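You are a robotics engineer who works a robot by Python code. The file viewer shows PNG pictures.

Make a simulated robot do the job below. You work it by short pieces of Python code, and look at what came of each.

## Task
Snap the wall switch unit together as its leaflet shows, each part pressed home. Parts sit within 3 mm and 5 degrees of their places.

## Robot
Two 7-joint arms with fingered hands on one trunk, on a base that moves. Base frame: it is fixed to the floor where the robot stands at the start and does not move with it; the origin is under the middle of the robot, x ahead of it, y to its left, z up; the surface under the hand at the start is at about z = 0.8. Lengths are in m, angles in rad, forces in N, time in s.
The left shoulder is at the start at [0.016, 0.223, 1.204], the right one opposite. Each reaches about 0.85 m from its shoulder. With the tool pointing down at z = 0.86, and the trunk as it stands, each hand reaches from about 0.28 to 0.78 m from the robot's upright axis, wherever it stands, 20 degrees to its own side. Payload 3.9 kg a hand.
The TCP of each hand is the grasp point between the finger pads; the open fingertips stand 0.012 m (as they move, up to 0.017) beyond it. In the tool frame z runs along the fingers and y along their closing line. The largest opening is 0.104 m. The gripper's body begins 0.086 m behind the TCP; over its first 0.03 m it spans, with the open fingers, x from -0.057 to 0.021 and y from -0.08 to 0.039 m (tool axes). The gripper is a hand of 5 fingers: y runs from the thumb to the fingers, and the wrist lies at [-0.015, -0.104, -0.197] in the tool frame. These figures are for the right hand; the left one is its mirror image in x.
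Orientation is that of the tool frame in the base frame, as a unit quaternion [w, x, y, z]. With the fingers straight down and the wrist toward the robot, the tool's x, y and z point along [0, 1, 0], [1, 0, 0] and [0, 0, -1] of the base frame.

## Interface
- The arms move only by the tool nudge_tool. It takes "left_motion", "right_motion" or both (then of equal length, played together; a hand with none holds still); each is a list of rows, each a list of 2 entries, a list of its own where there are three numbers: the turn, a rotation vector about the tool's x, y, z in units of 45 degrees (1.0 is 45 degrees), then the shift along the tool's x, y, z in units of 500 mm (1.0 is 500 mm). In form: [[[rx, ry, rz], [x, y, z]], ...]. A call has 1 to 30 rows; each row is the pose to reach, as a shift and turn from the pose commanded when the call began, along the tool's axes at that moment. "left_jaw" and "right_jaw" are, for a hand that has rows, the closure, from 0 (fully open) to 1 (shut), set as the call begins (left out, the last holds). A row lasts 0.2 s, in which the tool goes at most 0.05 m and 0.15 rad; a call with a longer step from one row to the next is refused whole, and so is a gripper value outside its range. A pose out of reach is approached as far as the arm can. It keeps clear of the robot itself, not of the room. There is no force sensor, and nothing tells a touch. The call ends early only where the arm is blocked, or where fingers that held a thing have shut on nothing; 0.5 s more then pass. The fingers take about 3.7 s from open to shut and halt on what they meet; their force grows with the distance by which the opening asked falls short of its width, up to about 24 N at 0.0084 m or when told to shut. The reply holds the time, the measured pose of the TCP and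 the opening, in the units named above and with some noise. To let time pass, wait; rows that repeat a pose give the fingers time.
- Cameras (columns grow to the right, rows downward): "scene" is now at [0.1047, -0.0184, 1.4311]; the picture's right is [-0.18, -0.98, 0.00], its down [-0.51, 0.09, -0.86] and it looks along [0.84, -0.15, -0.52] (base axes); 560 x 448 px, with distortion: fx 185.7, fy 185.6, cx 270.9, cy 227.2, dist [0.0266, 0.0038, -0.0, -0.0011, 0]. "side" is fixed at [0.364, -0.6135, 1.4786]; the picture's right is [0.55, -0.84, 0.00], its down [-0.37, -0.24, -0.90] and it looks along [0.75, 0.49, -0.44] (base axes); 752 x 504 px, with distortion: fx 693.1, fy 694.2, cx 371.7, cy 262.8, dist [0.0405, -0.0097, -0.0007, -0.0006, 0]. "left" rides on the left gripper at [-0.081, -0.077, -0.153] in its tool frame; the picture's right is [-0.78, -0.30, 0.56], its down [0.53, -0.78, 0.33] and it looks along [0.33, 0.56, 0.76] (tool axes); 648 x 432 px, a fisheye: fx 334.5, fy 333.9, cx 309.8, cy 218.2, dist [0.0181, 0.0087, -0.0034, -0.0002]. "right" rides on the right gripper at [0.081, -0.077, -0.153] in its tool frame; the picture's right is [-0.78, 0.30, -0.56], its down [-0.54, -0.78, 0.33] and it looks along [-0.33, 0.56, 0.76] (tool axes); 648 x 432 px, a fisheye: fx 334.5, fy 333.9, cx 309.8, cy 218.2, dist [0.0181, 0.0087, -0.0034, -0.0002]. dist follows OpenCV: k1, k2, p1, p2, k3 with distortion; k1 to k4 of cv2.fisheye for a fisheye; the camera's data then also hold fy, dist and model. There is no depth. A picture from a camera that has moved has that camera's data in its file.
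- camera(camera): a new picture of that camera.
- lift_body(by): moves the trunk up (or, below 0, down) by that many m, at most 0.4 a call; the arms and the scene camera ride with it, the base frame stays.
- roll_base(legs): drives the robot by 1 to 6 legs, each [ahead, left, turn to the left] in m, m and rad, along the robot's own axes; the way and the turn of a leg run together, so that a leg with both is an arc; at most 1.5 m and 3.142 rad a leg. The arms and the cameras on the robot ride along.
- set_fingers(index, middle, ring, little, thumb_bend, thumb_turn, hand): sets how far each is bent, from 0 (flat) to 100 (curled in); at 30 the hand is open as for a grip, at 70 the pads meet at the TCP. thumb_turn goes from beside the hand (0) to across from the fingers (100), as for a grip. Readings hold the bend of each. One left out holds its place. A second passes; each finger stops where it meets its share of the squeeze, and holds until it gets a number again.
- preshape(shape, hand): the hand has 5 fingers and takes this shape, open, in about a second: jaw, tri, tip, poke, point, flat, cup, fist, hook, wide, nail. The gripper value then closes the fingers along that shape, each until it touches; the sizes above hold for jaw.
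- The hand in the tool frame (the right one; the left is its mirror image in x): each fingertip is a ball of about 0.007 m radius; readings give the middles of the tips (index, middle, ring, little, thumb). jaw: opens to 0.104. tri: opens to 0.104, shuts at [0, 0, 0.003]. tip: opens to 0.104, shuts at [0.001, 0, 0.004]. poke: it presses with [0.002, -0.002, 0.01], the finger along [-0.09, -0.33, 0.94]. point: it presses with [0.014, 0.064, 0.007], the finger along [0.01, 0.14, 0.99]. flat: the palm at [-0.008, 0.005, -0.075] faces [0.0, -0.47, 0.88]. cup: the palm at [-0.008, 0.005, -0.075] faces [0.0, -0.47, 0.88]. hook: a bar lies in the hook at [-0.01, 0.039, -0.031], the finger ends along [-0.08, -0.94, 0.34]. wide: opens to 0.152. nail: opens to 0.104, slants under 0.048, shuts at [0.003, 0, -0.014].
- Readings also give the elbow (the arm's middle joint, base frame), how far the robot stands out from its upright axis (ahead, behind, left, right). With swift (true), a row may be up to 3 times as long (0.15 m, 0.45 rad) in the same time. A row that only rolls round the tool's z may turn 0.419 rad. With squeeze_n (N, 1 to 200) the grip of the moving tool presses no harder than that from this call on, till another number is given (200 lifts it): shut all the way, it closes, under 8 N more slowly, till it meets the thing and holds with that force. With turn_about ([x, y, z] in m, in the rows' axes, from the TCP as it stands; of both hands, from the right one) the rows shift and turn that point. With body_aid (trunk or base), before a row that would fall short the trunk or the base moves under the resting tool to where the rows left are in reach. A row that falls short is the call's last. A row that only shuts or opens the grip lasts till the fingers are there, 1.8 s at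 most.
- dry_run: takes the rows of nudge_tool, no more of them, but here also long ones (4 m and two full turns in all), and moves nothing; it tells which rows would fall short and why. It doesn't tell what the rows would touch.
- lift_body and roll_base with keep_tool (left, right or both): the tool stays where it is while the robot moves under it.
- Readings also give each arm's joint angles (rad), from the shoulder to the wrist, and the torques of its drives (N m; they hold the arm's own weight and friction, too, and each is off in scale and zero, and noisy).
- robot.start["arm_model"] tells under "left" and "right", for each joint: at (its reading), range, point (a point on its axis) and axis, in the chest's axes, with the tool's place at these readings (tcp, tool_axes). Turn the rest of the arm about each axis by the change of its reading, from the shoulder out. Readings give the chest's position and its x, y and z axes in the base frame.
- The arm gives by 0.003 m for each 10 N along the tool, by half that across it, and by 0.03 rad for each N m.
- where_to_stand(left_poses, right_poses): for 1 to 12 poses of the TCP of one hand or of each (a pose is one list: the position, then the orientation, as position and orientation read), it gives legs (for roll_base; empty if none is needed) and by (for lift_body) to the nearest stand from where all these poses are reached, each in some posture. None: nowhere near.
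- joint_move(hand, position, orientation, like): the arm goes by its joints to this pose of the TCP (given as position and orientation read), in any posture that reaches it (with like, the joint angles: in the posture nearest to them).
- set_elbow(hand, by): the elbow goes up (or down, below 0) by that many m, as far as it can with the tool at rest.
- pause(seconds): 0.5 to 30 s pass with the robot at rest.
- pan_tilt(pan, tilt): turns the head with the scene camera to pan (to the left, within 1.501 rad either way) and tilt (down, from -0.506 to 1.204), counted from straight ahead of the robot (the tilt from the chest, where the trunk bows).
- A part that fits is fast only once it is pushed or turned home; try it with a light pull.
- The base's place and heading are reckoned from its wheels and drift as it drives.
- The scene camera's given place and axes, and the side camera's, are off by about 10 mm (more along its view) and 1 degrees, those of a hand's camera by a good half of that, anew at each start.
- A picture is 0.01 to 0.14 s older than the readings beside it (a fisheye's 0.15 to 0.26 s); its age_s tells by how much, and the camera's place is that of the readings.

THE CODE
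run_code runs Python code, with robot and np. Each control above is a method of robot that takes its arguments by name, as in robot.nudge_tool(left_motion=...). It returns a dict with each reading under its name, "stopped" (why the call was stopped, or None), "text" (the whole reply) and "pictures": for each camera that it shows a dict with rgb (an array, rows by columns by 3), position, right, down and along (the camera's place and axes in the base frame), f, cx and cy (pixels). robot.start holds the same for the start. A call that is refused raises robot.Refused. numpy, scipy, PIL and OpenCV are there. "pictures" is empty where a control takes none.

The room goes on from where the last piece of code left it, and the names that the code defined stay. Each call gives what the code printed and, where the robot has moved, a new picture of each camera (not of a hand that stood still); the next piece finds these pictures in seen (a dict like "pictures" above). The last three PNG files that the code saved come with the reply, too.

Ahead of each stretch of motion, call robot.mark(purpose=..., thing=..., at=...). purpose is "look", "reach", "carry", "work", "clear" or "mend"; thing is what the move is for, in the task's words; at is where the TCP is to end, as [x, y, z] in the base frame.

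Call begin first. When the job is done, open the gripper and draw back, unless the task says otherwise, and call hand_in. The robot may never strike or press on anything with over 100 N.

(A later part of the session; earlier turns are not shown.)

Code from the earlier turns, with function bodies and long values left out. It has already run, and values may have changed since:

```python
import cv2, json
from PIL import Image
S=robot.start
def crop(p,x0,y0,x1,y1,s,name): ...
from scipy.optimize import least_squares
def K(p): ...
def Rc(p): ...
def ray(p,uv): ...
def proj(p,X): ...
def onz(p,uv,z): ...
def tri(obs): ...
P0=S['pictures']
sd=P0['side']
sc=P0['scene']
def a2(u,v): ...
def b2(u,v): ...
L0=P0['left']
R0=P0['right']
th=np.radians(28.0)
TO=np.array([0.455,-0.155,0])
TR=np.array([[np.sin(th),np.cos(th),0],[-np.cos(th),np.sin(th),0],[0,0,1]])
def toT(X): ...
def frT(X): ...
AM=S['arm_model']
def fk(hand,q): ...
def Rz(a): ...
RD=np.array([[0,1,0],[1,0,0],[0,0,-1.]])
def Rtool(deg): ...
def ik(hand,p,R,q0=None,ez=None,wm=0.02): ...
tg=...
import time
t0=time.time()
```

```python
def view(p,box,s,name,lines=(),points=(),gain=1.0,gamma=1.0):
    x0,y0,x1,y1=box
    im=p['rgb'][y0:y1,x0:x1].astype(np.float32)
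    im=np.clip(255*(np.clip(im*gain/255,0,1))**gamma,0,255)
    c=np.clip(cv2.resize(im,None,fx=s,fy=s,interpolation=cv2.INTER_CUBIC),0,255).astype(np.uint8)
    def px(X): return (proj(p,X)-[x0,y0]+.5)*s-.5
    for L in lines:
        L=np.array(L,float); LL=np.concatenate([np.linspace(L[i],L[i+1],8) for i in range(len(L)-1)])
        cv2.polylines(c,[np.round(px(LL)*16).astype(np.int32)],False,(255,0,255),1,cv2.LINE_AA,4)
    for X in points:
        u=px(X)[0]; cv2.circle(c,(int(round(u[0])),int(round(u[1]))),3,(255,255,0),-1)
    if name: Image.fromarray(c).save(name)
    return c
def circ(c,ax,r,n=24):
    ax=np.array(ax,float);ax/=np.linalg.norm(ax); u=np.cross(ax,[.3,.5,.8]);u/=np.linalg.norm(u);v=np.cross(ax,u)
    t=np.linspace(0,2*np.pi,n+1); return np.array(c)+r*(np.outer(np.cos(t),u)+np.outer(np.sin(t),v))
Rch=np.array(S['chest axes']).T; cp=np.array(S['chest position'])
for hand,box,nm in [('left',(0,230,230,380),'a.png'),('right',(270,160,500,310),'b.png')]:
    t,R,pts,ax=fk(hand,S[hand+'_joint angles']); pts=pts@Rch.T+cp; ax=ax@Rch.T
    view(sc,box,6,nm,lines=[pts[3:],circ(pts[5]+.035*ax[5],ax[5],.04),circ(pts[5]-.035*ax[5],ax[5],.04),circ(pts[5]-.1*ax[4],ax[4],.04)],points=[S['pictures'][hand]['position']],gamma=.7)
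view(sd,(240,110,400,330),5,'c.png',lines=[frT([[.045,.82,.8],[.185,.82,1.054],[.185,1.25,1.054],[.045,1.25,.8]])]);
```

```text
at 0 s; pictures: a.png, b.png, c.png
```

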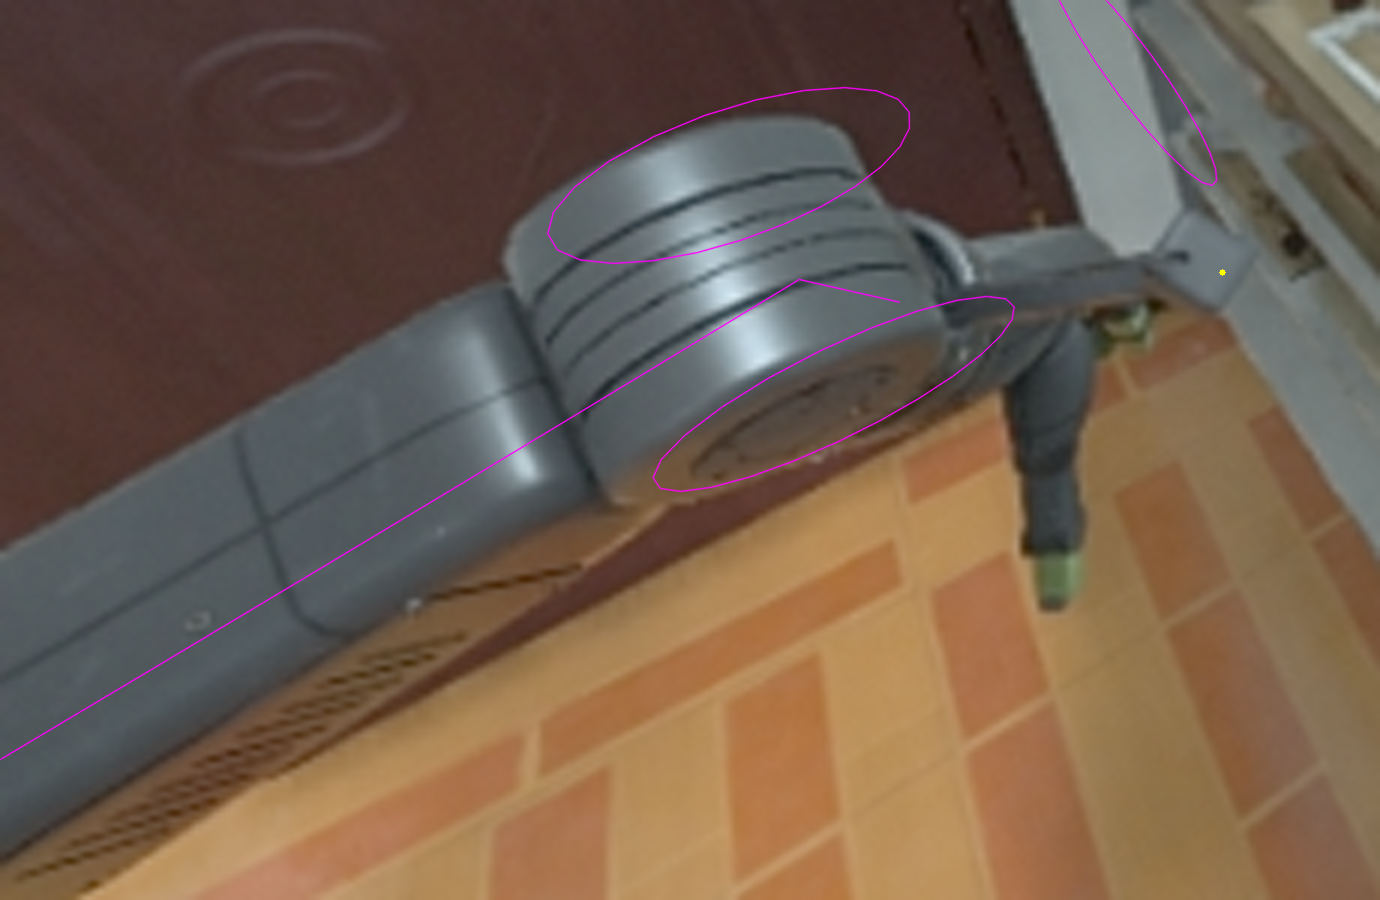

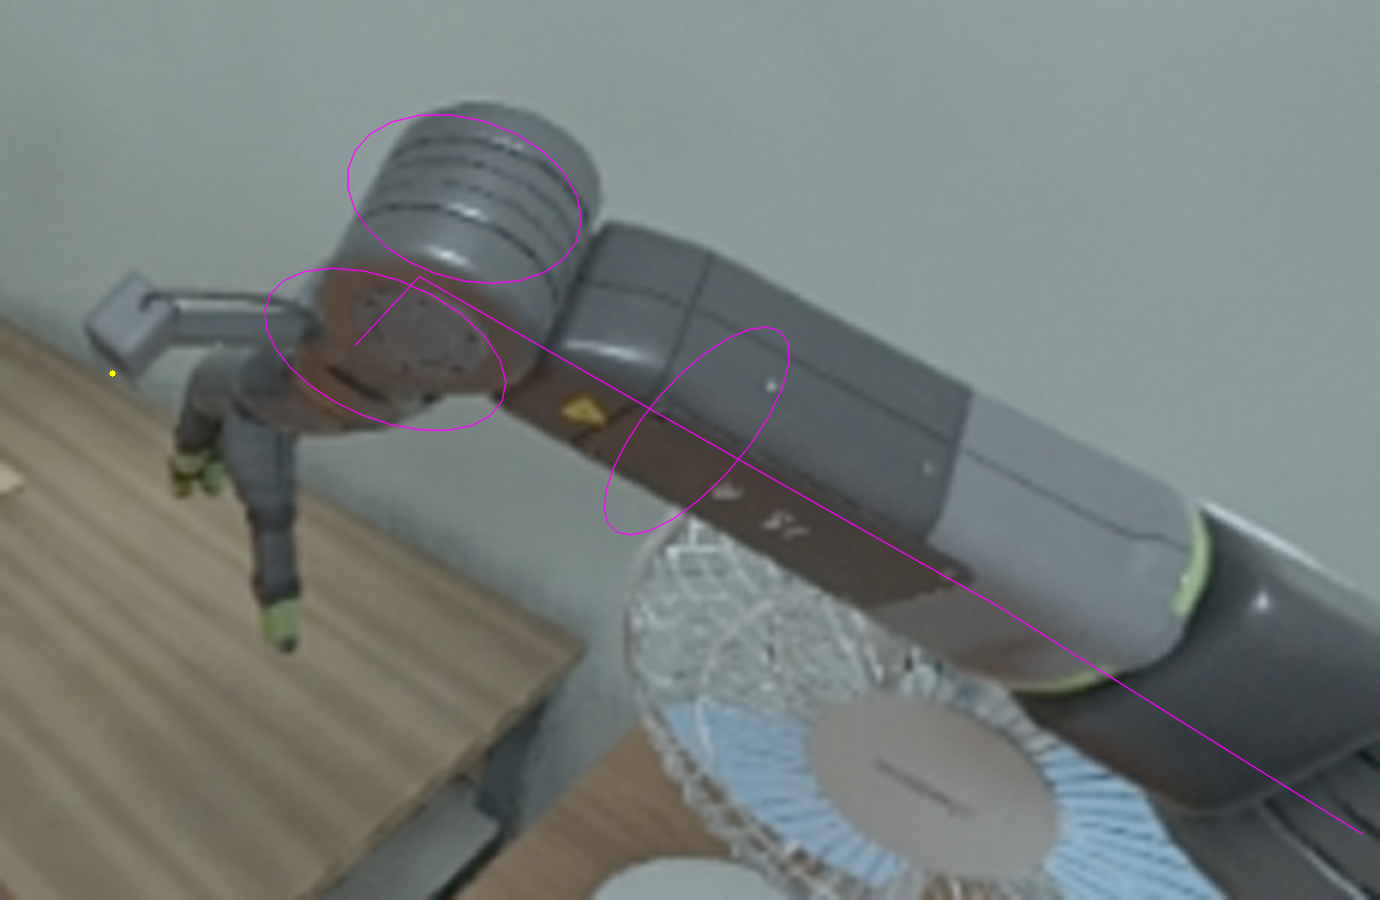

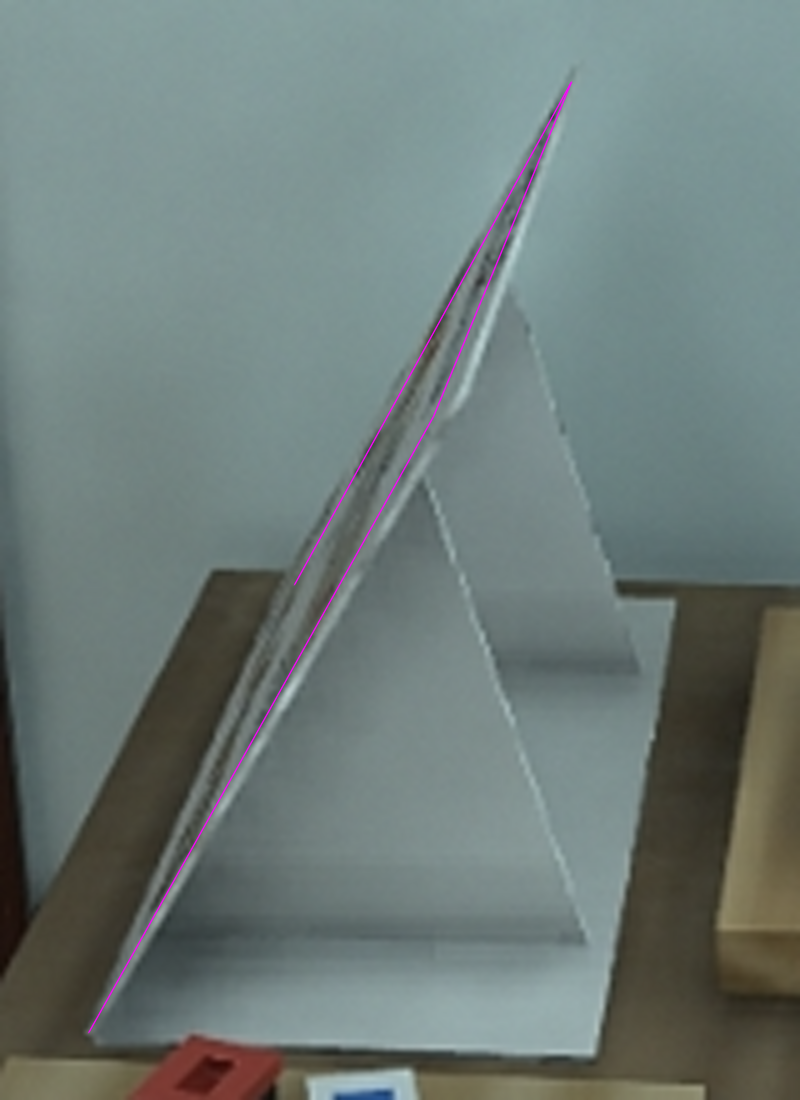

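```python
view(sc,(340,220,560,390),5,'a.png',gamma=.8)
view(R0,(280,380,540,432),5,'b.png',gamma=.8)
print(toT(onz(sc,[(366,318),(385,303),(444,352),(425,370),(385,356),(402,338)],0.8)))
print(toT(onz(R0,[(301,431),(320,413),(345,408),(370,416),(384,431)],0.8)))
for z in [.95,1.0,1.05,1.1]:
    print(z,toT(onz(sc,[(376,265),(384,249),(390,295),(420,320),(460,333),(495,332),(428,290)],z))[:,:2].round(3).tolist(),toT(onz(R0,[(405,430),(430,415),(460,411),(490,415)],z))[:,:2].round(3).tolist())
print(toT(S['right_elbow']))
```

```text
[[ 0.2415 -0.1347  0.8   ]
 [ 0.3605 -0.1473  0.8   ]
 [ 0.3247 -0.3329  0.8   ]
 [ 0.223  -0.3147  0.8   ]
 [ 0.169  -0.2314  0.8   ]
 [ 0.2679 -0.2406  0.8   ]]
[[ 0.2242 -0.1297  0.8   ]
 [ 0.2604 -0.1095  0.8   ]
 [ 0.3087 -0.1127  0.8   ]
 [ 0.3598 -0.1401  0.8   ]
 [ 0.3887 -0.1768  0.8   ]]
0.95 [[0.35, -0.075], [0.473, -0.048], [0.249, -0.167], [0.227, -0.251], [0.267, -0.323], [0.34, -0.372], [0.365, -0.23]] [[0.277, -0.119], [0.328, -0.116], [0.4, -0.134], [0.493, -0.172]]
1.0 [[0.284, -0.093], [0.394, -0.068], [0.193, -0.175], [0.174, -0.251], [0.21, -0.315], [0.275, -0.359], [0.297, -0.231]] [[0.221, -0.095], [0.263, -0.092], [0.322, -0.106], [0.398, -0.138]]
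1.05 [[0.218, -0.11], [0.315, -0.089], [0.138, -0.183], [0.121, -0.25], [0.152, -0.307], [0.21, -0.346], [0.23, -0.233]] [[0.166, -0.07], [0.198, -0.068], [0.245, -0.079], [0.304, -0.104]]
1.1 [[0.152, -0.128], [0.236, -0.109], [0.082, -0.191], [0.068, -0.249], [0.095, -0.299], [0.145, -0.333], [0.162, -0.235]] [[0.11, -0.046], [0.134, -0.044], [0.167, -0.052], [0.209, -0.07]]
[ 0.1574 -0.3104  1.1552]
at 0 s; pictures: a.png, b.png
```

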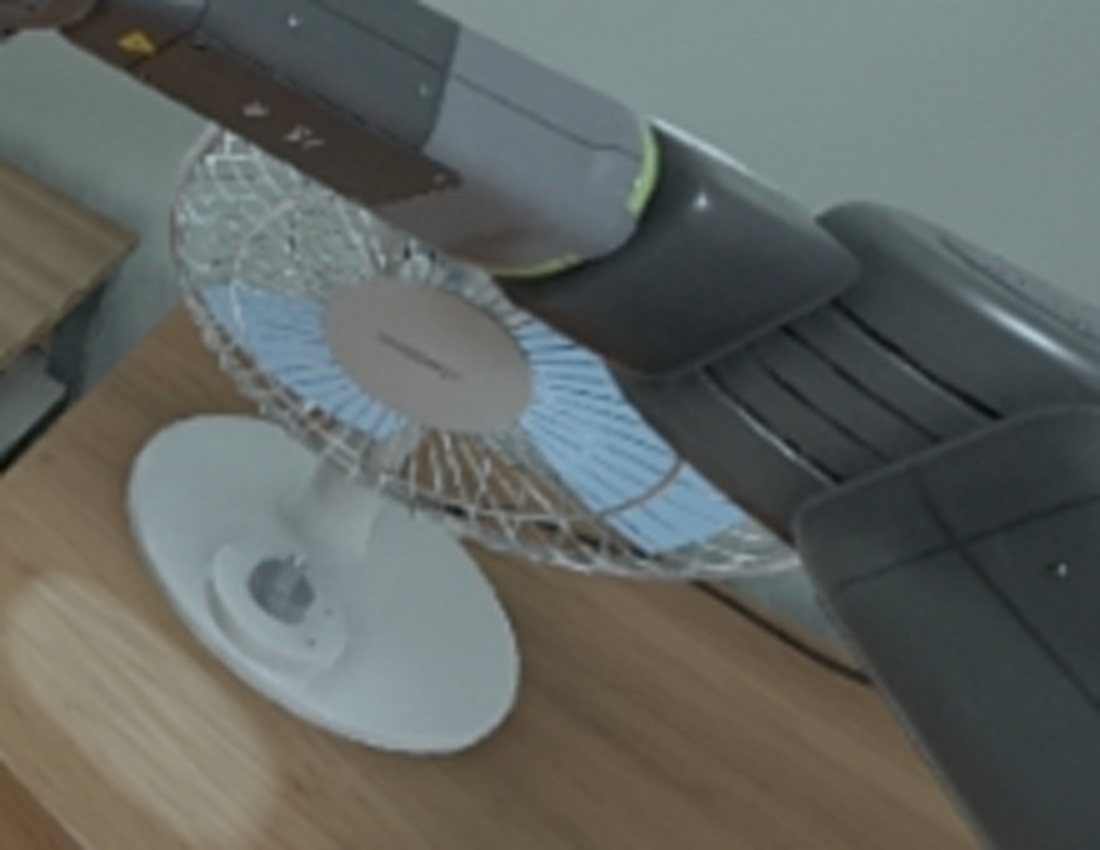

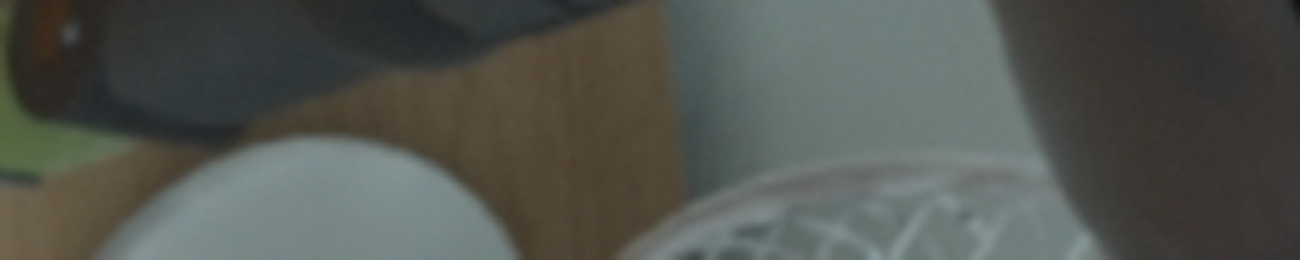

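```python
leaf=np.array([[.045,.82,.8],[.193,.82,1.06],[.188,1.25,1.06],[.04,1.25,.8]])
for st in [(-.55,.62,15),(-.55,.68,0),(-.5,.66,0),(-.52,.64,8),(-.6,.66,5),(-.48,.62,5)]:
    Rb=Rz(np.radians(st[2])); o=np.array([st[0],st[1],0])
    c=dict(L0); c['position']=o+Rb@L0['position']
    for k in ['right','down','along']: c[k]=Rb@L0[k]
    print(st,proj(c,leaf).round().tolist(),'hand',o+Rb@np.array(S['left_position']),'elbow',o+Rb@np.array(S['left_elbow']))
print(toT(onz(sc,[(0,447),(0,383),(150,447)],0)))
```

```text
(-0.55, 0.62, 15) [[432.0, 156.0], [302.0, -71.0], [88.0, 124.0], [198.0, 253.0]] hand [-0.1323  0.8858  1.0022] elbow [-0.4182  1.0961  1.0977]
(-0.55, 0.68, 0) [[376.0, 220.0], [203.0, 21.0], [40.0, 240.0], [172.0, 348.0]] hand [-0.0777  0.8286  1.0022] elbow [-0.2995  1.1058  1.0977]
(-0.5, 0.66, 0) [[379.0, 262.0], [191.0, 54.0], [32.0, 272.0], [170.0, 377.0]] hand [-0.0277  0.8086  1.0022] elbow [-0.2495  1.0858  1.0977]
(-0.52, 0.64, 8) [[407.0, 209.0], [250.0, -17.0], [57.0, 195.0], [181.0, 315.0]] hand [-0.073   0.8529  1.0022] elbow [-0.3312  1.0965  1.0977]
(-0.6, 0.66, 5) [[380.0, 168.0], [232.0, -24.0], [59.0, 178.0], [177.0, 292.0]] hand [-0.1424  0.8492  1.0022] elbow [-0.3876  1.106   1.0977]
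(-0.48, 0.62, 5) [[385.0, 263.0], [206.0, 41.0], [38.0, 249.0], [170.0, 359.0]] hand [-0.0224  0.8092  1.0022] elbow [-0.2676  1.066   1.0977]
[[-1.1229  0.7971  0.    ]
 [-1.2145  1.1862  0.    ]
 [-0.5849  0.3283  0.    ]]
at 0 s; pictures: none, as the robot has not moved
```

```python
for st in [(-.5,.62,45),(-.5,.66,40),(-.52,.7,35),(-.48,.7,30),(-.5,.68,25),(-.5,.62,35),(-.45,.66,30)]:
    Rb=Rz(np.radians(st[2])); o=np.array([st[0],st[1],0])
    out=[]
    for C in (R0,L0):
        c=dict(C); c['position']=o+Rb@C['position']
        for k in ['right','down','along']: c[k]=Rb@C[k]
        out.append(proj(c,leaf).round().astype(int).tolist())
    print(st,out,'\n   Lhand',o+Rb@np.array(S['left_position']),'elbow',o+Rb@np.array(S['left_elbow']),'Rhand',o+Rb@np.array(S['right_position']))
```

```text
(-0.5, 0.62, 45) [[[217, 335], [452, 260], [300, -44], [145, 68]], [[651, 90], [626, -170], [293, -97], [354, 83]]] 
   Lhand [-0.2711  1.059   1.0022] elbow [-0.624   1.0982  1.0977] Rhand [0.0177 0.8501 1.0751]
(-0.5, 0.66, 40) [[[204, 334], [437, 245], [264, -62], [113, 66]], [[647, 100], [613, -168], [269, -75], [342, 109]]] 
   Lhand [-0.2337  1.0774  1.0022] elbow [-0.5818  1.1472  1.0977] Rhand [0.0358 0.8441 1.0751]
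(-0.52, 0.7, 35) [[[206, 326], [431, 221], [239, -74], [95, 65]], [[639, 94], [592, -170], [251, -58], [333, 126]]] 
   Lhand [-0.2183  1.0926  1.0022] elbow [-0.559   1.1925  1.0977] Rhand [0.0298 0.8367 1.0751]
(-0.48, 0.7, 30) [[[154, 312], [371, 180], [164, -103], [37, 56]], [[615, 132], [557, -156], [198, -4], [299, 180]]] 
   Lhand [-0.1453  1.0648  1.0022] elbow [-0.476   1.194   1.0977] Rhand [0.0797 0.7883 1.0751]
(-0.5, 0.68, 25) [[[130, 263], [323, 99], [126, -125], [12, 35]], [[561, 133], [475, -143], [157, 38], [263, 204]]] 
   Lhand [-0.1348  1.0143  1.0022] elbow [-0.4529  1.1718  1.0977] Rhand [0.0652 0.7191 1.0751]
(-0.5, 0.62, 35) [[[164, 277], [380, 150], [207, -102], [75, 34]], [[583, 109], [525, -160], [207, -25], [290, 143]]] 
   Lhand [-0.1983  1.0126  1.0022] elbow [-0.539   1.1125  1.0977] Rhand [0.0498 0.7567 1.0751]
(-0.45, 0.66, 30) [[[117, 296], [322, 148], [134, -116], [15, 45]], [[590, 158], [528, -144], [172, 24], [275, 201]]] 
   Lhand [-0.1153  1.0248  1.0022] elbow [-0.446   1.154   1.0977] Rhand [0.1097 0.7483 1.0751]
at 0 s; pictures: none, as the robot has not moved
```

```python
robot.mark(purpose="reach",thing="the switch parts and their leaflet",at=[float(v) for v in frT([0.018,0.83,1.075])])
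r=robot.roll_base(legs=[[0.66,0.676,-0.30]])
print(r['text'])
print(toT([*r['robot x, y, heading'][:2],0]))
```

```text
t: 5.4
left_position: [1.2453, 0.5862, 1.002]
left_orientation: [-0.001, 0.802, 0.598, -0.002]
left_width: 0.1037
left_shape: jaw
left_bend: [30.0, 30.0, 30.0, 30.0, 30.0, 97.0]
left_fingertips: [[-0.0058, 0.0579, 0.0032], [0.0112, 0.0595, 0.004], [0.0282, 0.0594, 0.0], [0.0428, 0.0569, -0.0192], [-0.0005, -0.0592, 0.002]]
left_joint angles: [1.121, 0.714, -1.014, 2.075, 0.757, -1.665, 1.08]
left_joint torques: [13.74, 0.61, 5.8, 0.73, -0.49, 0.4, -0.16]
left_elbow: [1.1136, 0.912, 1.0983]
right_position: [1.1988, 0.2323, 1.0737]
right_orientation: [-0.001, 0.802, 0.597, -0.001]
right_width: 0.1036
right_shape: jaw
right_bend: [30.0, 30.0, 30.0, 30.0, 30.0, 97.0]
right_fingertips: [[0.0058, 0.0582, 0.0029], [-0.011, 0.0596, 0.004], [-0.0276, 0.0592, 0.0], [-0.0423, 0.0567, -0.0187], [0.0004, -0.059, 0.0018]]
right_joint angles: [1.344, 0.778, -1.019, 1.84, -2.178, 1.587, -2.26]
right_joint torques: [13.85, 4.04, 7.84, 0.98, -0.46, -0.16, 0.22]
right_elbow: [0.867, 0.0829, 1.154]
trunk travel left (down, up): [-0.319, 0.072]
robot x, y, heading: [0.7495, 0.5791, -0.294]
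stands out: [0.606, 0.355, 0.5, 0.519]
chest position: [0.7289, 0.5864, 1.2043]
chest axes: [[0.9574, -0.288, -0.0223], [0.2881, 0.9576, 0.0], [0.0214, -0.0064, 0.9998]]
head pan, tilt: [-0.176, 0.522]
[-0.5099  0.6047  0.    ]
at 5 s; pictures: scene, right, left, side
```

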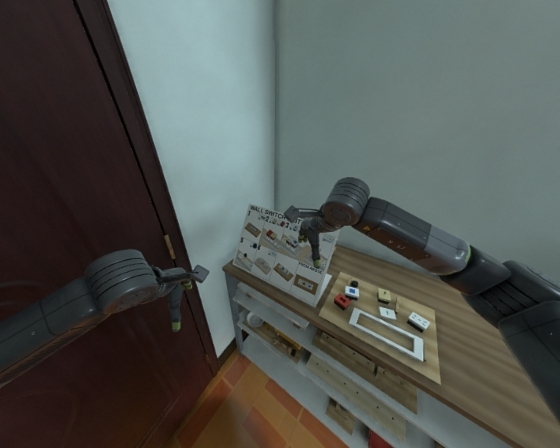

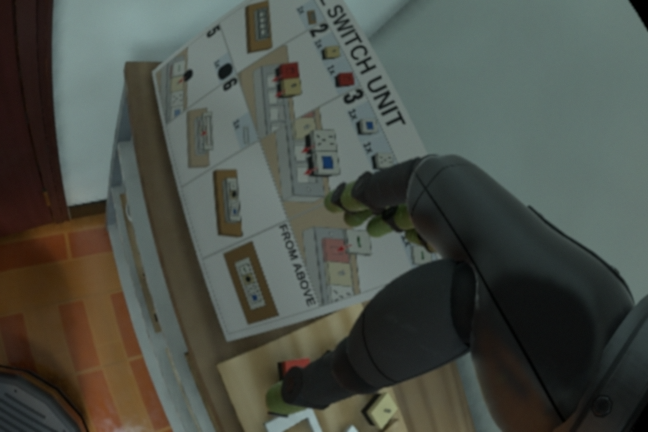

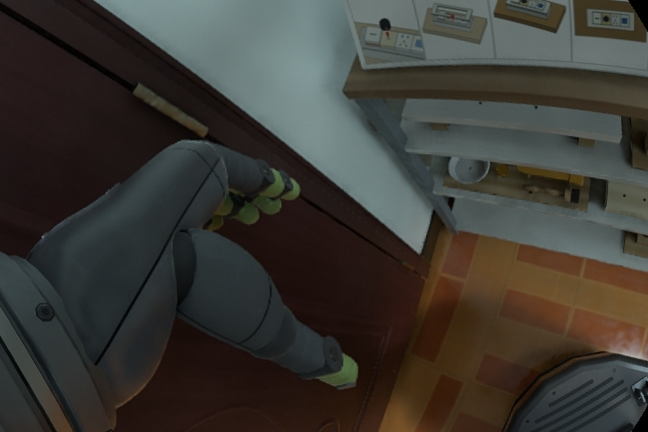

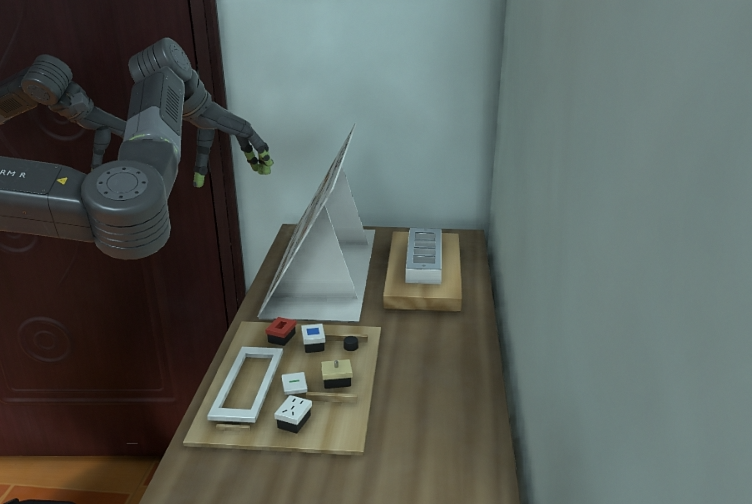

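```python
def camT(p):
    c=dict(p); c['position']=toT(p['position'])
    for k in ['right','down','along']: c[k]=np.array(p[k])@TR
    return c
def snap(cam,n=6):
    global last
    ps=[];rs=[]
    for i in range(n):
        last=robot.camera(camera=cam); ps.append(last['pictures'][cam]); rs.append(last)
    c=dict(ps[-1]); c['rgb']=np.mean([p['rgb'].astype(np.float32) for p in ps],0)
    for k in ['position','right','down','along']: c[k]=np.mean([p[k] for p in ps],0)
    c['rs']=[{k:v for k,v in x.items() if k!='pictures'} for x in rs]; c['cam']=cam
    return camT(c)
r1=snap('right',8); l1=snap('left',8); s1=snap('side',8); h1=snap('scene',6)
print(last['text'])
def ortho(p,o,ex,ey,w,h,res,gain=1.,gamma=1.):
    u,v=np.meshgrid((np.arange(int(w/res))+.5)*res,(np.arange(int(h/res))+.5)*res)
    X=np.array(o)+u[...,None]*np.array(ex)+v[...,None]*np.array(ey)
    uv=proj(p,X.reshape(-1,3)).reshape(*u.shape,2).astype(np.float32)
    im=cv2.remap(p['rgb'].astype(np.float32),uv[...,0],uv[...,1],cv2.INTER_CUBIC)
    return (255*np.clip(im*gain/255,0,1)**gamma).astype(np.uint8)
def sharp(p,s=1.2,a=1.5):
    c=dict(p); im=p['rgb'].astype(np.float32); c['rgb']=im+a*(im-cv2.GaussianBlur(im,(0,0),s)); return c
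Image.fromarray(ortho(sharp(r1),[.2,1.28,1.075],[0,-1,0],[-.5,0,-.866],.49,.34,.0003,gain=1.7)).save('a.png')
Image.fromarray(ortho(l1,[.125,1.28,.945],[0,-1,0],[-.5,0,-.866],.49,.19,.0003,gain=1.6)).save('b.png')
```

```text
taken
at 5 s; pictures: a.png, b.png
```

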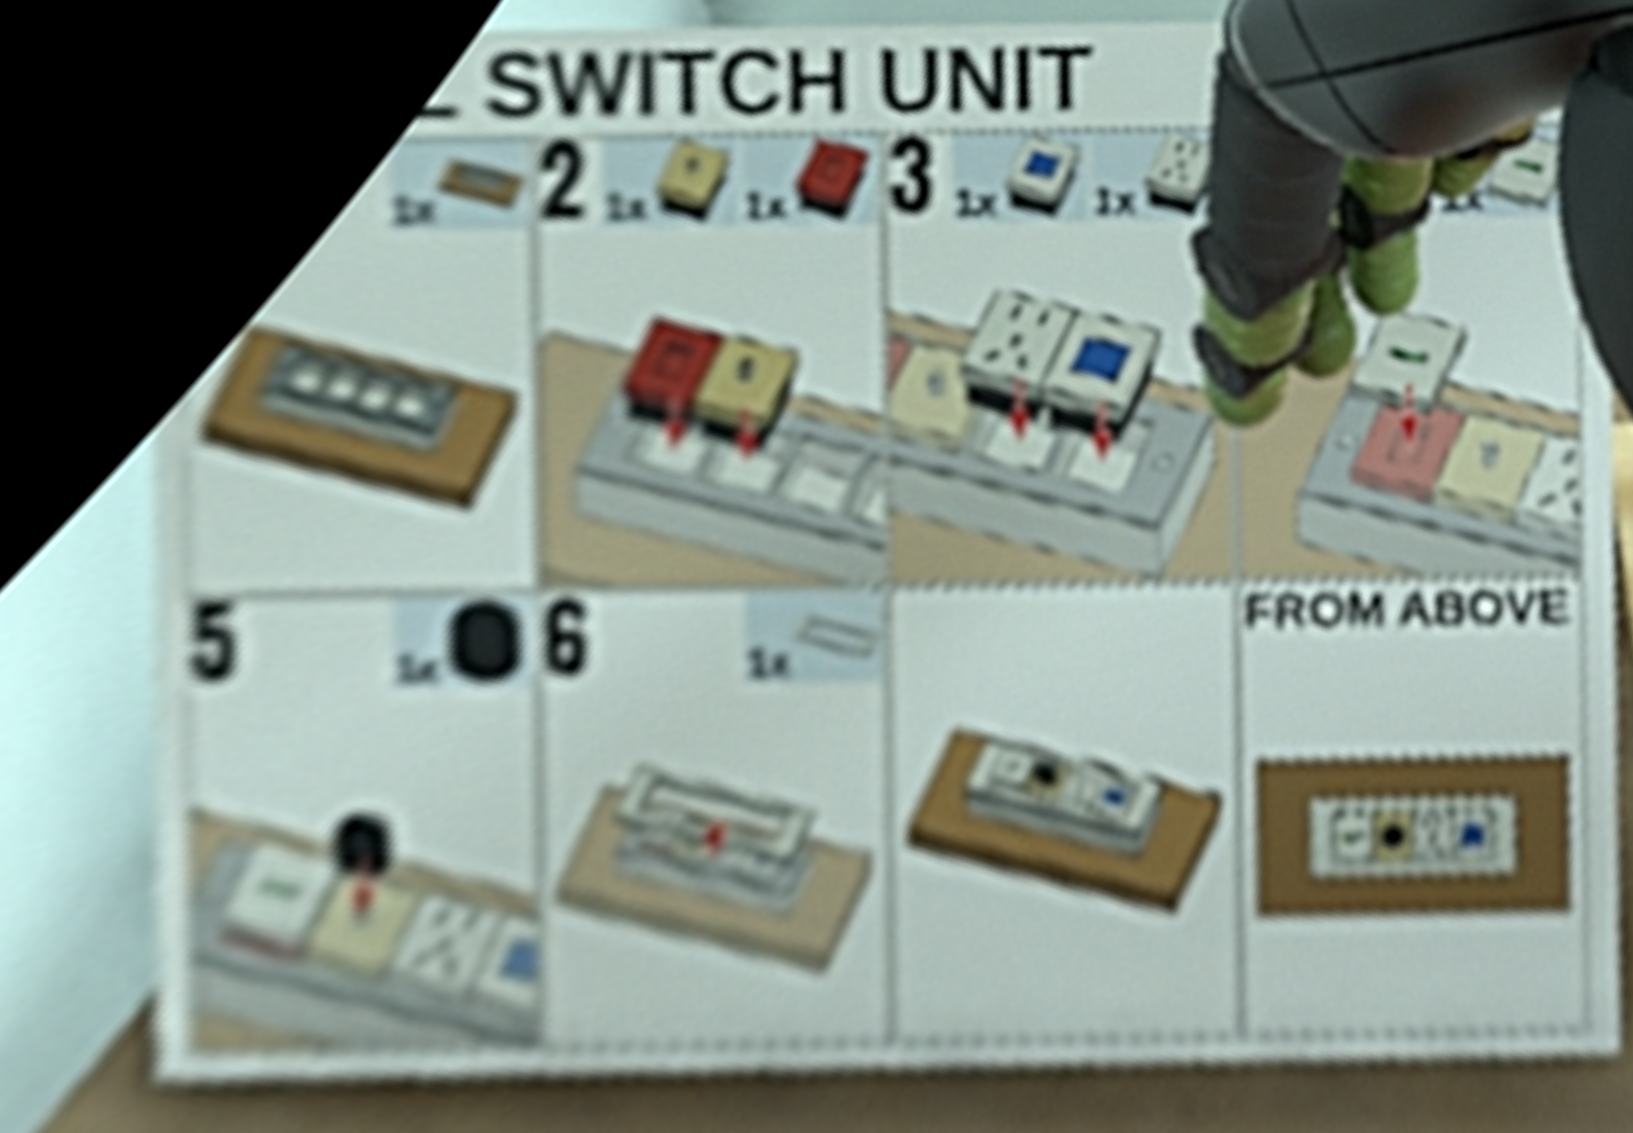

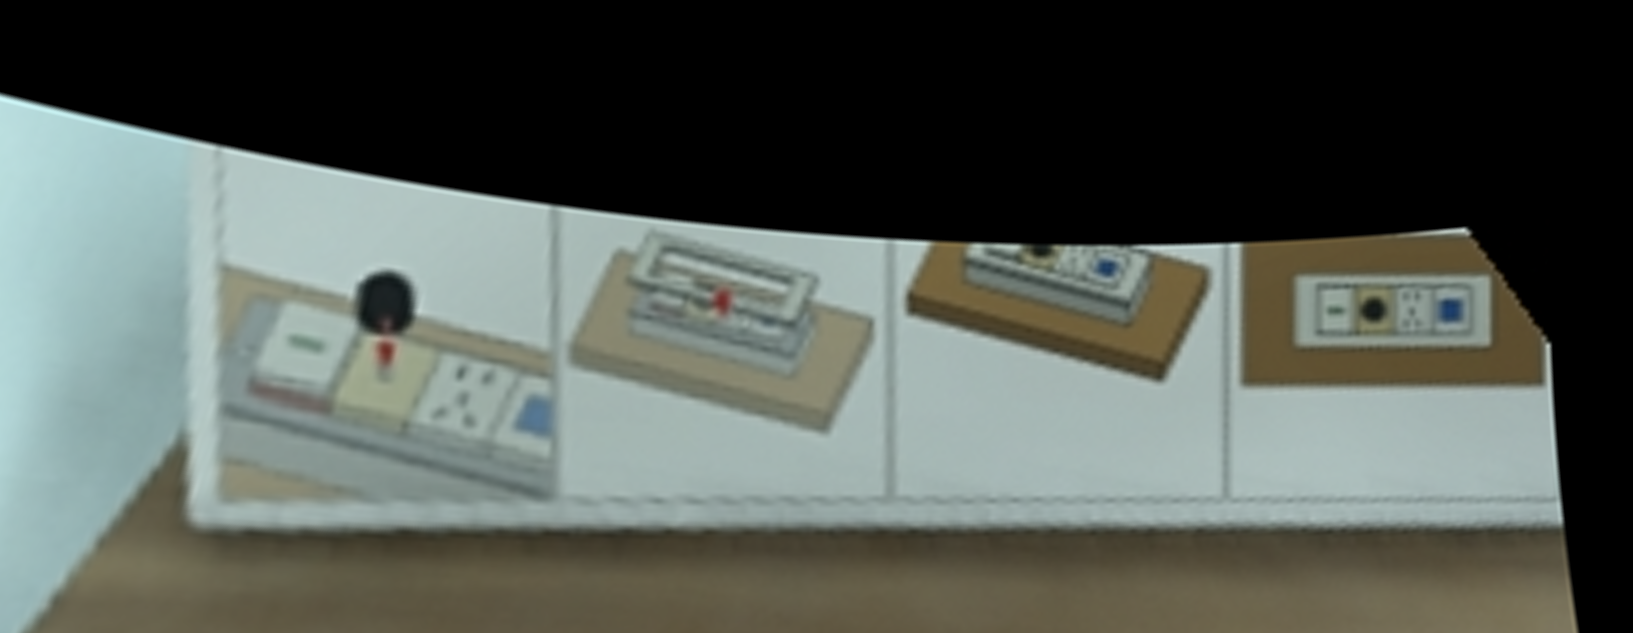

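```python
LO,HI=np.array(AM['right']['range']).T
def rod(a,t):
    Kx=np.array([[0,-a[2],a[1]],[a[2],0,-a[0]],[-a[1],a[0],0]]); return np.eye(3)+np.sin(t)*Kx+(1-np.cos(t))*Kx@Kx
def jac(hand,q):
    t,R,pts,ax=fk(hand,q); return t,R,pts,ax,np.r_[np.cross(ax,t-pts).T,ax.T]
def newton(hand,q,p,R,n=20):
    for i in range(n):
        t,Rr,pts,ax,J=jac(hand,q); e=np.r_[p-t,cv2.Rodrigues(R@Rr.T)[0].ravel()]
        if np.abs(e).max()<1e-4: return q,True
        dq=J.T@np.linalg.solve(J@J.T+1e-5*np.eye(6),e); q=q+dq*min(1,.4/np.abs(dq).max())
    return q,False
def wrap(q):
    q=np.array(q); c=(LO+HI)/2; return (q-c+np.pi)%(2*np.pi)-np.pi+c
def family(hand,p,R):
    q,ok=newton(hand,np.array(AM[hand]['at']),p,R,60)
    if not ok: return []
    out=[]
    for sg in (1,-1):
        qq=q.copy(); prev=None; part=[]
        for i in range(45):
            t,Rr,pts,ax,J=jac(hand,qq); n=np.linalg.svd(J)[2][-1]
            n=n*(sg*np.sign(n[2]) if prev is None else np.sign(n@prev)); prev=n
            part.append((qq.copy(),pts,ax)); qq,ok=newton(hand,qq+.13*n,p,R,6)
        out=part[::-1] if sg==1 else out+part[1:]
    return out
def flip(q): q=q.copy(); q[4]+=np.pi; q[5]*=-1; q[6]+=np.pi; return wrap(q)
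def marg(q): return np.min(np.minimum(q-LO,HI-q))
tg={'red':([.11,.738,.83],74),'blue':([.169,.723,.83],103),'dim':([.224,.62,.83],11),'sock':([.175,.514,.83],73),'rock':([.16,.594,.82],104),'fr':([.086,.59,.82],0),
'p0n':([.357,.97,.875],0),'p0f':([.357,1.085,.875],0),'p90f':([.357,1.085,.875],90)}
def chest(st,up=0):
    Rb=Rz(np.radians(st[2])); return np.array([st[0],st[1],0])+Rb@np.array([-0.0222,0,1.205+up]), Rb@np.array(S['chest axes']).T
t0=time.time()
for st in [(-.36,.85,35),(-.36,.82,45),(-.36,.9,25),(-.36,.78,60)]:
    cp,Rch=chest(st,0.0); print(st)
    for n,(p,h) in tg.items():
        F=family('right',Rch.T@(np.array(p)-cp),Rch.T@Rtool(h)); s=''
        for sg in (1,-1):
            C=[]
            for q,pts,ax in F:
                q=wrap(q); q=q if q[5]*sg>0 else flip(q); C.append((marg(q),q,Rch@pts[3]+cp))
            if C:
                m,q,e=max(C,key=lambda c:c[0]); s+=f' | {m:.2f} {np.round(q,1)} e{np.round(e,2)}'
        print('  ',n,s)
print(time.time()-t0)
print(robot.dry_run(right_motion=[[[0,0,0],[-.1,0,0]]]))
```

```text
(-0.36, 0.85, 35)
   red  | 0.47 [-0.7  1.9 -0.2  2.  -1.2  0.   2.5] e[0.02 0.47 1.27] | 0.47 [-0.6  1.9 -0.2  2.   1.7 -0.1 -0.4] e[0.02 0.46 1.26]
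   blue  | 0.90 [ 0.1  1.3 -0.3  1.6 -1.3  1.1  1.9] e[-0.02  0.44  1.1 ] | 0.90 [ 0.1  1.3 -0.3  1.6  1.9 -1.1 -1.3] e[-0.02  0.44  1.1 ]
   dim  | 0.32 [ 1.7  1.7 -2.2  1.9 -2.5  0.6 -1.9] e[-0.05  0.4   1.19] | 0.60 [-0.3  1.8 -0.5  1.9  0.4 -0.5  1.7] e[-0.01  0.43  1.25]
   sock  | 0.79 [ 0.7  1.8 -1.6  1.5 -0.3  0.7  1.3] e[-0.06  0.39  1.24] | 0.47 [-0.7  2.  -0.7  1.5 -2.4 -0.8 -2.5] e[0.03 0.48 1.29]
   rock  | 0.96 [ 0.9  1.6 -1.6  1.5 -0.7  0.9  1.3] e[-0.03  0.41  1.2 ] | 0.42 [ 1.5  1.6 -2.1  1.5  2.4 -1.  -1.8] e[-0.03  0.41  1.19]
   fr  | 0.11 [-1.   2.4 -0.6  2.3  2.8  1.1  0.1] e[0.09 0.6  1.3 ] | 0.21 [-0.4  2.  -0.8  2.3 -0.2 -0.9  2.6] e[0.01 0.46 1.3 ]
   p0n  | 0.68 [ 1.5  0.6 -1.8  1.1 -2.2  1.  -1.7] e[0.11 0.71 1.17] | 0.90 [ 1.4  0.6 -1.6  1.1  0.8 -1.1  1.3] e[0.1  0.7  1.14]
   p0f  | 0.29 [ 1.2 -0.1  0.2  0.3  2.5  1.  -2.3] e[0.02 0.88 1.11] | 0.29 [ 1.3  0.1 -1.2  0.3  0.6 -1.   1. ] e[0.04 0.86 1.12]
   p90f 
(-0.36, 0.82, 45)
   red  | 0.38 [ 0.2  1.8 -1.1  2.1 -2.4  0.1 -2.6] e[0.04 0.44 1.26] | 0.38 [ 0.3  1.8 -1.2  2.1  0.9 -0.1  0.4] e[0.03 0.44 1.25]
   blue  | 0.78 [-0.3  1.7 -0.4  1.7 -0.5  0.6  1.5] e[0.06 0.47 1.24] | 0.58 [ 1.4  1.6 -2.   1.7  2.3 -0.7 -1.4] e[0.04 0.44 1.2 ]
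   dim  | 0.27 [ 1.7  1.9 -2.3  2.  -2.6  0.7 -1.9] e[-0.04  0.38  1.18] | 0.51 [ 0.1  1.9 -1.   2.   0.1 -0.5  2.1] e[0.04 0.45 1.29]
   sock  | 0.65 [ 0.3  1.9 -1.5  1.6  0.4  0.7  0.8] e[0.01 0.43 1.29] | 0.41 [ 1.6  2.1 -2.2  1.6  2.4 -0.8 -1.5] e[-0.09  0.36  1.19]
   rock  | 0.77 [ 0.7  1.8 -1.6  1.6 -0.4  0.8  1.1] e[0.01 0.42 1.24] | 0.44 [ 1.5  1.8 -2.1  1.6  2.4 -0.9 -1.8] e[-0.02  0.4   1.2 ]
   fr  | 0.11 [-1.   2.2 -0.7  2.4  2.8  1.2  0. ] e[0.12 0.59 1.29] | 0.14 [-0.5  2.  -0.9  2.4 -0.3 -1.1  2.8] e[0.08 0.51 1.3 ]
   p0n  | 0.67 [ 1.5  0.8 -1.9  1.2 -2.2  1.1 -1.6] e[0.14 0.7  1.18] | 0.87 [ 1.4  0.8 -1.7  1.2  0.9 -1.1  1.5] e[0.13 0.69 1.16]
   p0f  | 0.62 [ 1.4  0.4 -1.6  0.7 -2.2  1.1 -1.8] e[0.1  0.82 1.14] | 0.62 [ 1.2  0.3 -1.1  0.7  0.5 -1.2  1.2] e[0.09 0.82 1.1 ]
   p90f 
(-0.36, 0.9, 25)
   red  | 0.60 [-0.1  0.7  0.2  1.9 -1.9  1.3  2.4] e[-0.17  0.49  0.97] | 0.60 [-0.2  1.  -0.   1.9  1.4 -1.  -0.7] e[-0.14  0.44  1.04]
   blue  | 1.02 [ 1.1  1.3 -1.5  1.5 -1.   1.   1.6] e[-0.02  0.47  1.15] | 0.88 [ 0.7  1.2 -0.9  1.5  2.  -1.1 -1.4] e[-0.04  0.47  1.11]
   dim  | 0.55 [-0.1  1.3 -0.2  1.8 -2.3  0.7 -2.4] e[-0.11  0.42  1.12] | 0.75 [-0.   1.4 -0.4  1.8  0.8 -0.7  0.8] e[-0.1   0.42  1.14]
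   sock  | 1.02 [-0.1  1.6 -0.5  1.2 -0.6  0.9  1.5] e[-0.1   0.41  1.19] | 0.80 [-0.3  1.3  0.2  1.2  2.  -1.2 -1.5] e[-0.13  0.41  1.11]
   rock  | 0.87 [ 1.1  1.4 -1.6  1.3 -0.8  1.1  1.3] e[-0.06  0.44  1.17] | 0.73 [ 0.3  1.3 -0.6  1.3  2.1 -1.3 -1.8] e[-0.08  0.44  1.12]
   fr  | 0.16 [-1.   2.4 -0.5  2.2  2.7  0.9 -0. ] e[0.03 0.58 1.32] | 0.33 [-0.3  1.9 -0.7  2.2 -0.1 -0.7  2.2] e[-0.08  0.44  1.28]
   p0n  | 0.73 [ 1.5  0.4 -1.8  1.  -2.1  1.  -1.9] e[0.07 0.73 1.16] | 0.84 [ 1.3  0.4 -1.5  1.   0.8 -1.1  1.2] e[0.07 0.72 1.13]
   p0f 
   p90f 
(-0.36, 0.78, 60)
   red  | 0.28 [ 1.2  2.  -2.1  2.2 -2.4  0.2 -2.7] e[0.04 0.43 1.24] | 0.28 [ 1.5  2.1 -2.2  2.2  1.1 -0.3  0. ] e[0.01 0.4  1.21]
   blue  | 0.66 [ 1.1  1.9 -1.9  1.9 -0.6  0.5  1.5] e[0.08 0.46 1.24] | 0.51 [ 1.3  1.9 -2.   1.9  2.4 -0.6 -1.5] e[0.06 0.44 1.22]
   dim  | 0.31 [-0.8  2.2 -0.9  2.1  2.6  0.9  0.3] e[0.15 0.67 1.32] | 0.41 [ 1.3  2.1 -2.1  2.1  0.3 -0.6  1.6] e[0.01 0.4  1.24]
   sock  | 0.64 [-0.4  1.9 -1.6  1.7  1.3  1.1  0.2] e[0.13 0.56 1.29] | 0.35 [ 0.7  2.1 -2.1  1.7 -2.5 -0.7 -2.6] e[0.05 0.45 1.31]
   rock  | 0.62 [ 0.2  1.9 -1.6  1.7  0.5  0.8  0.4] e[0.1  0.51 1.3 ] | 0.40 [ 1.4  2.2 -2.2  1.7  2.5 -0.8 -1.9] e[0.   0.4  1.22]
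   fr  | 0.08 [-1.   2.  -0.9  2.4  2.7  1.4  0.2] e[0.16 0.63 1.25] | 0.08 [ 1.2  2.2 -2.5  2.4 -0.3 -1.   2.2] e[-0.01  0.39  1.26]
   p0n  | 0.62 [ 1.5  1.1 -1.9  1.4 -2.2  1.1 -1.5] e[0.17 0.69 1.18] | 0.82 [ 1.4  1.1 -1.7  1.4  0.8 -1.2  1.6] e[0.17 0.68 1.17]
   p0f  | 0.70 [ 1.4  0.7 -1.8  0.9 -2.2  1.1 -1.6] e[0.14 0.8  1.16] | 0.84 [ 1.4  0.7 -1.7  0.9  0.9 -1.2  1.5] e[0.14 0.8  1.15]
   p90f  | 0.41 [ 1.2  0.7 -1.   0.4 -1.5  1.1  2.1] e[0.14 0.8  1.12] | 0.41 [ 1.2  0.7 -1.   0.4  1.7 -1.1 -1. ] e[0.14 0.8  1.12]
1.258147954940796
{'stopped': None, 'text': 'every row is in reach\nright fingertips at the last pose, as now bent (base frame): [[1.241, 0.174, 1.072], [1.237, 0.158, 1.071], [1.232, 0.142, 1.075], [1.226, 0.128, 1.094], [1.127, 0.202, 1.073]]', 'every row is in reach': '', 'right fingertips at the last pose, as now bent (base frame)': [[1.241, 0.174, 1.072], [1.237, 0.158, 1.071], [1.232, 0.142, 1.075], [1.226, 0.128, 1.094], [1.127, 0.202, 1.073]], 'pictures': {}}
at 5 s; pictures: scene, side
```

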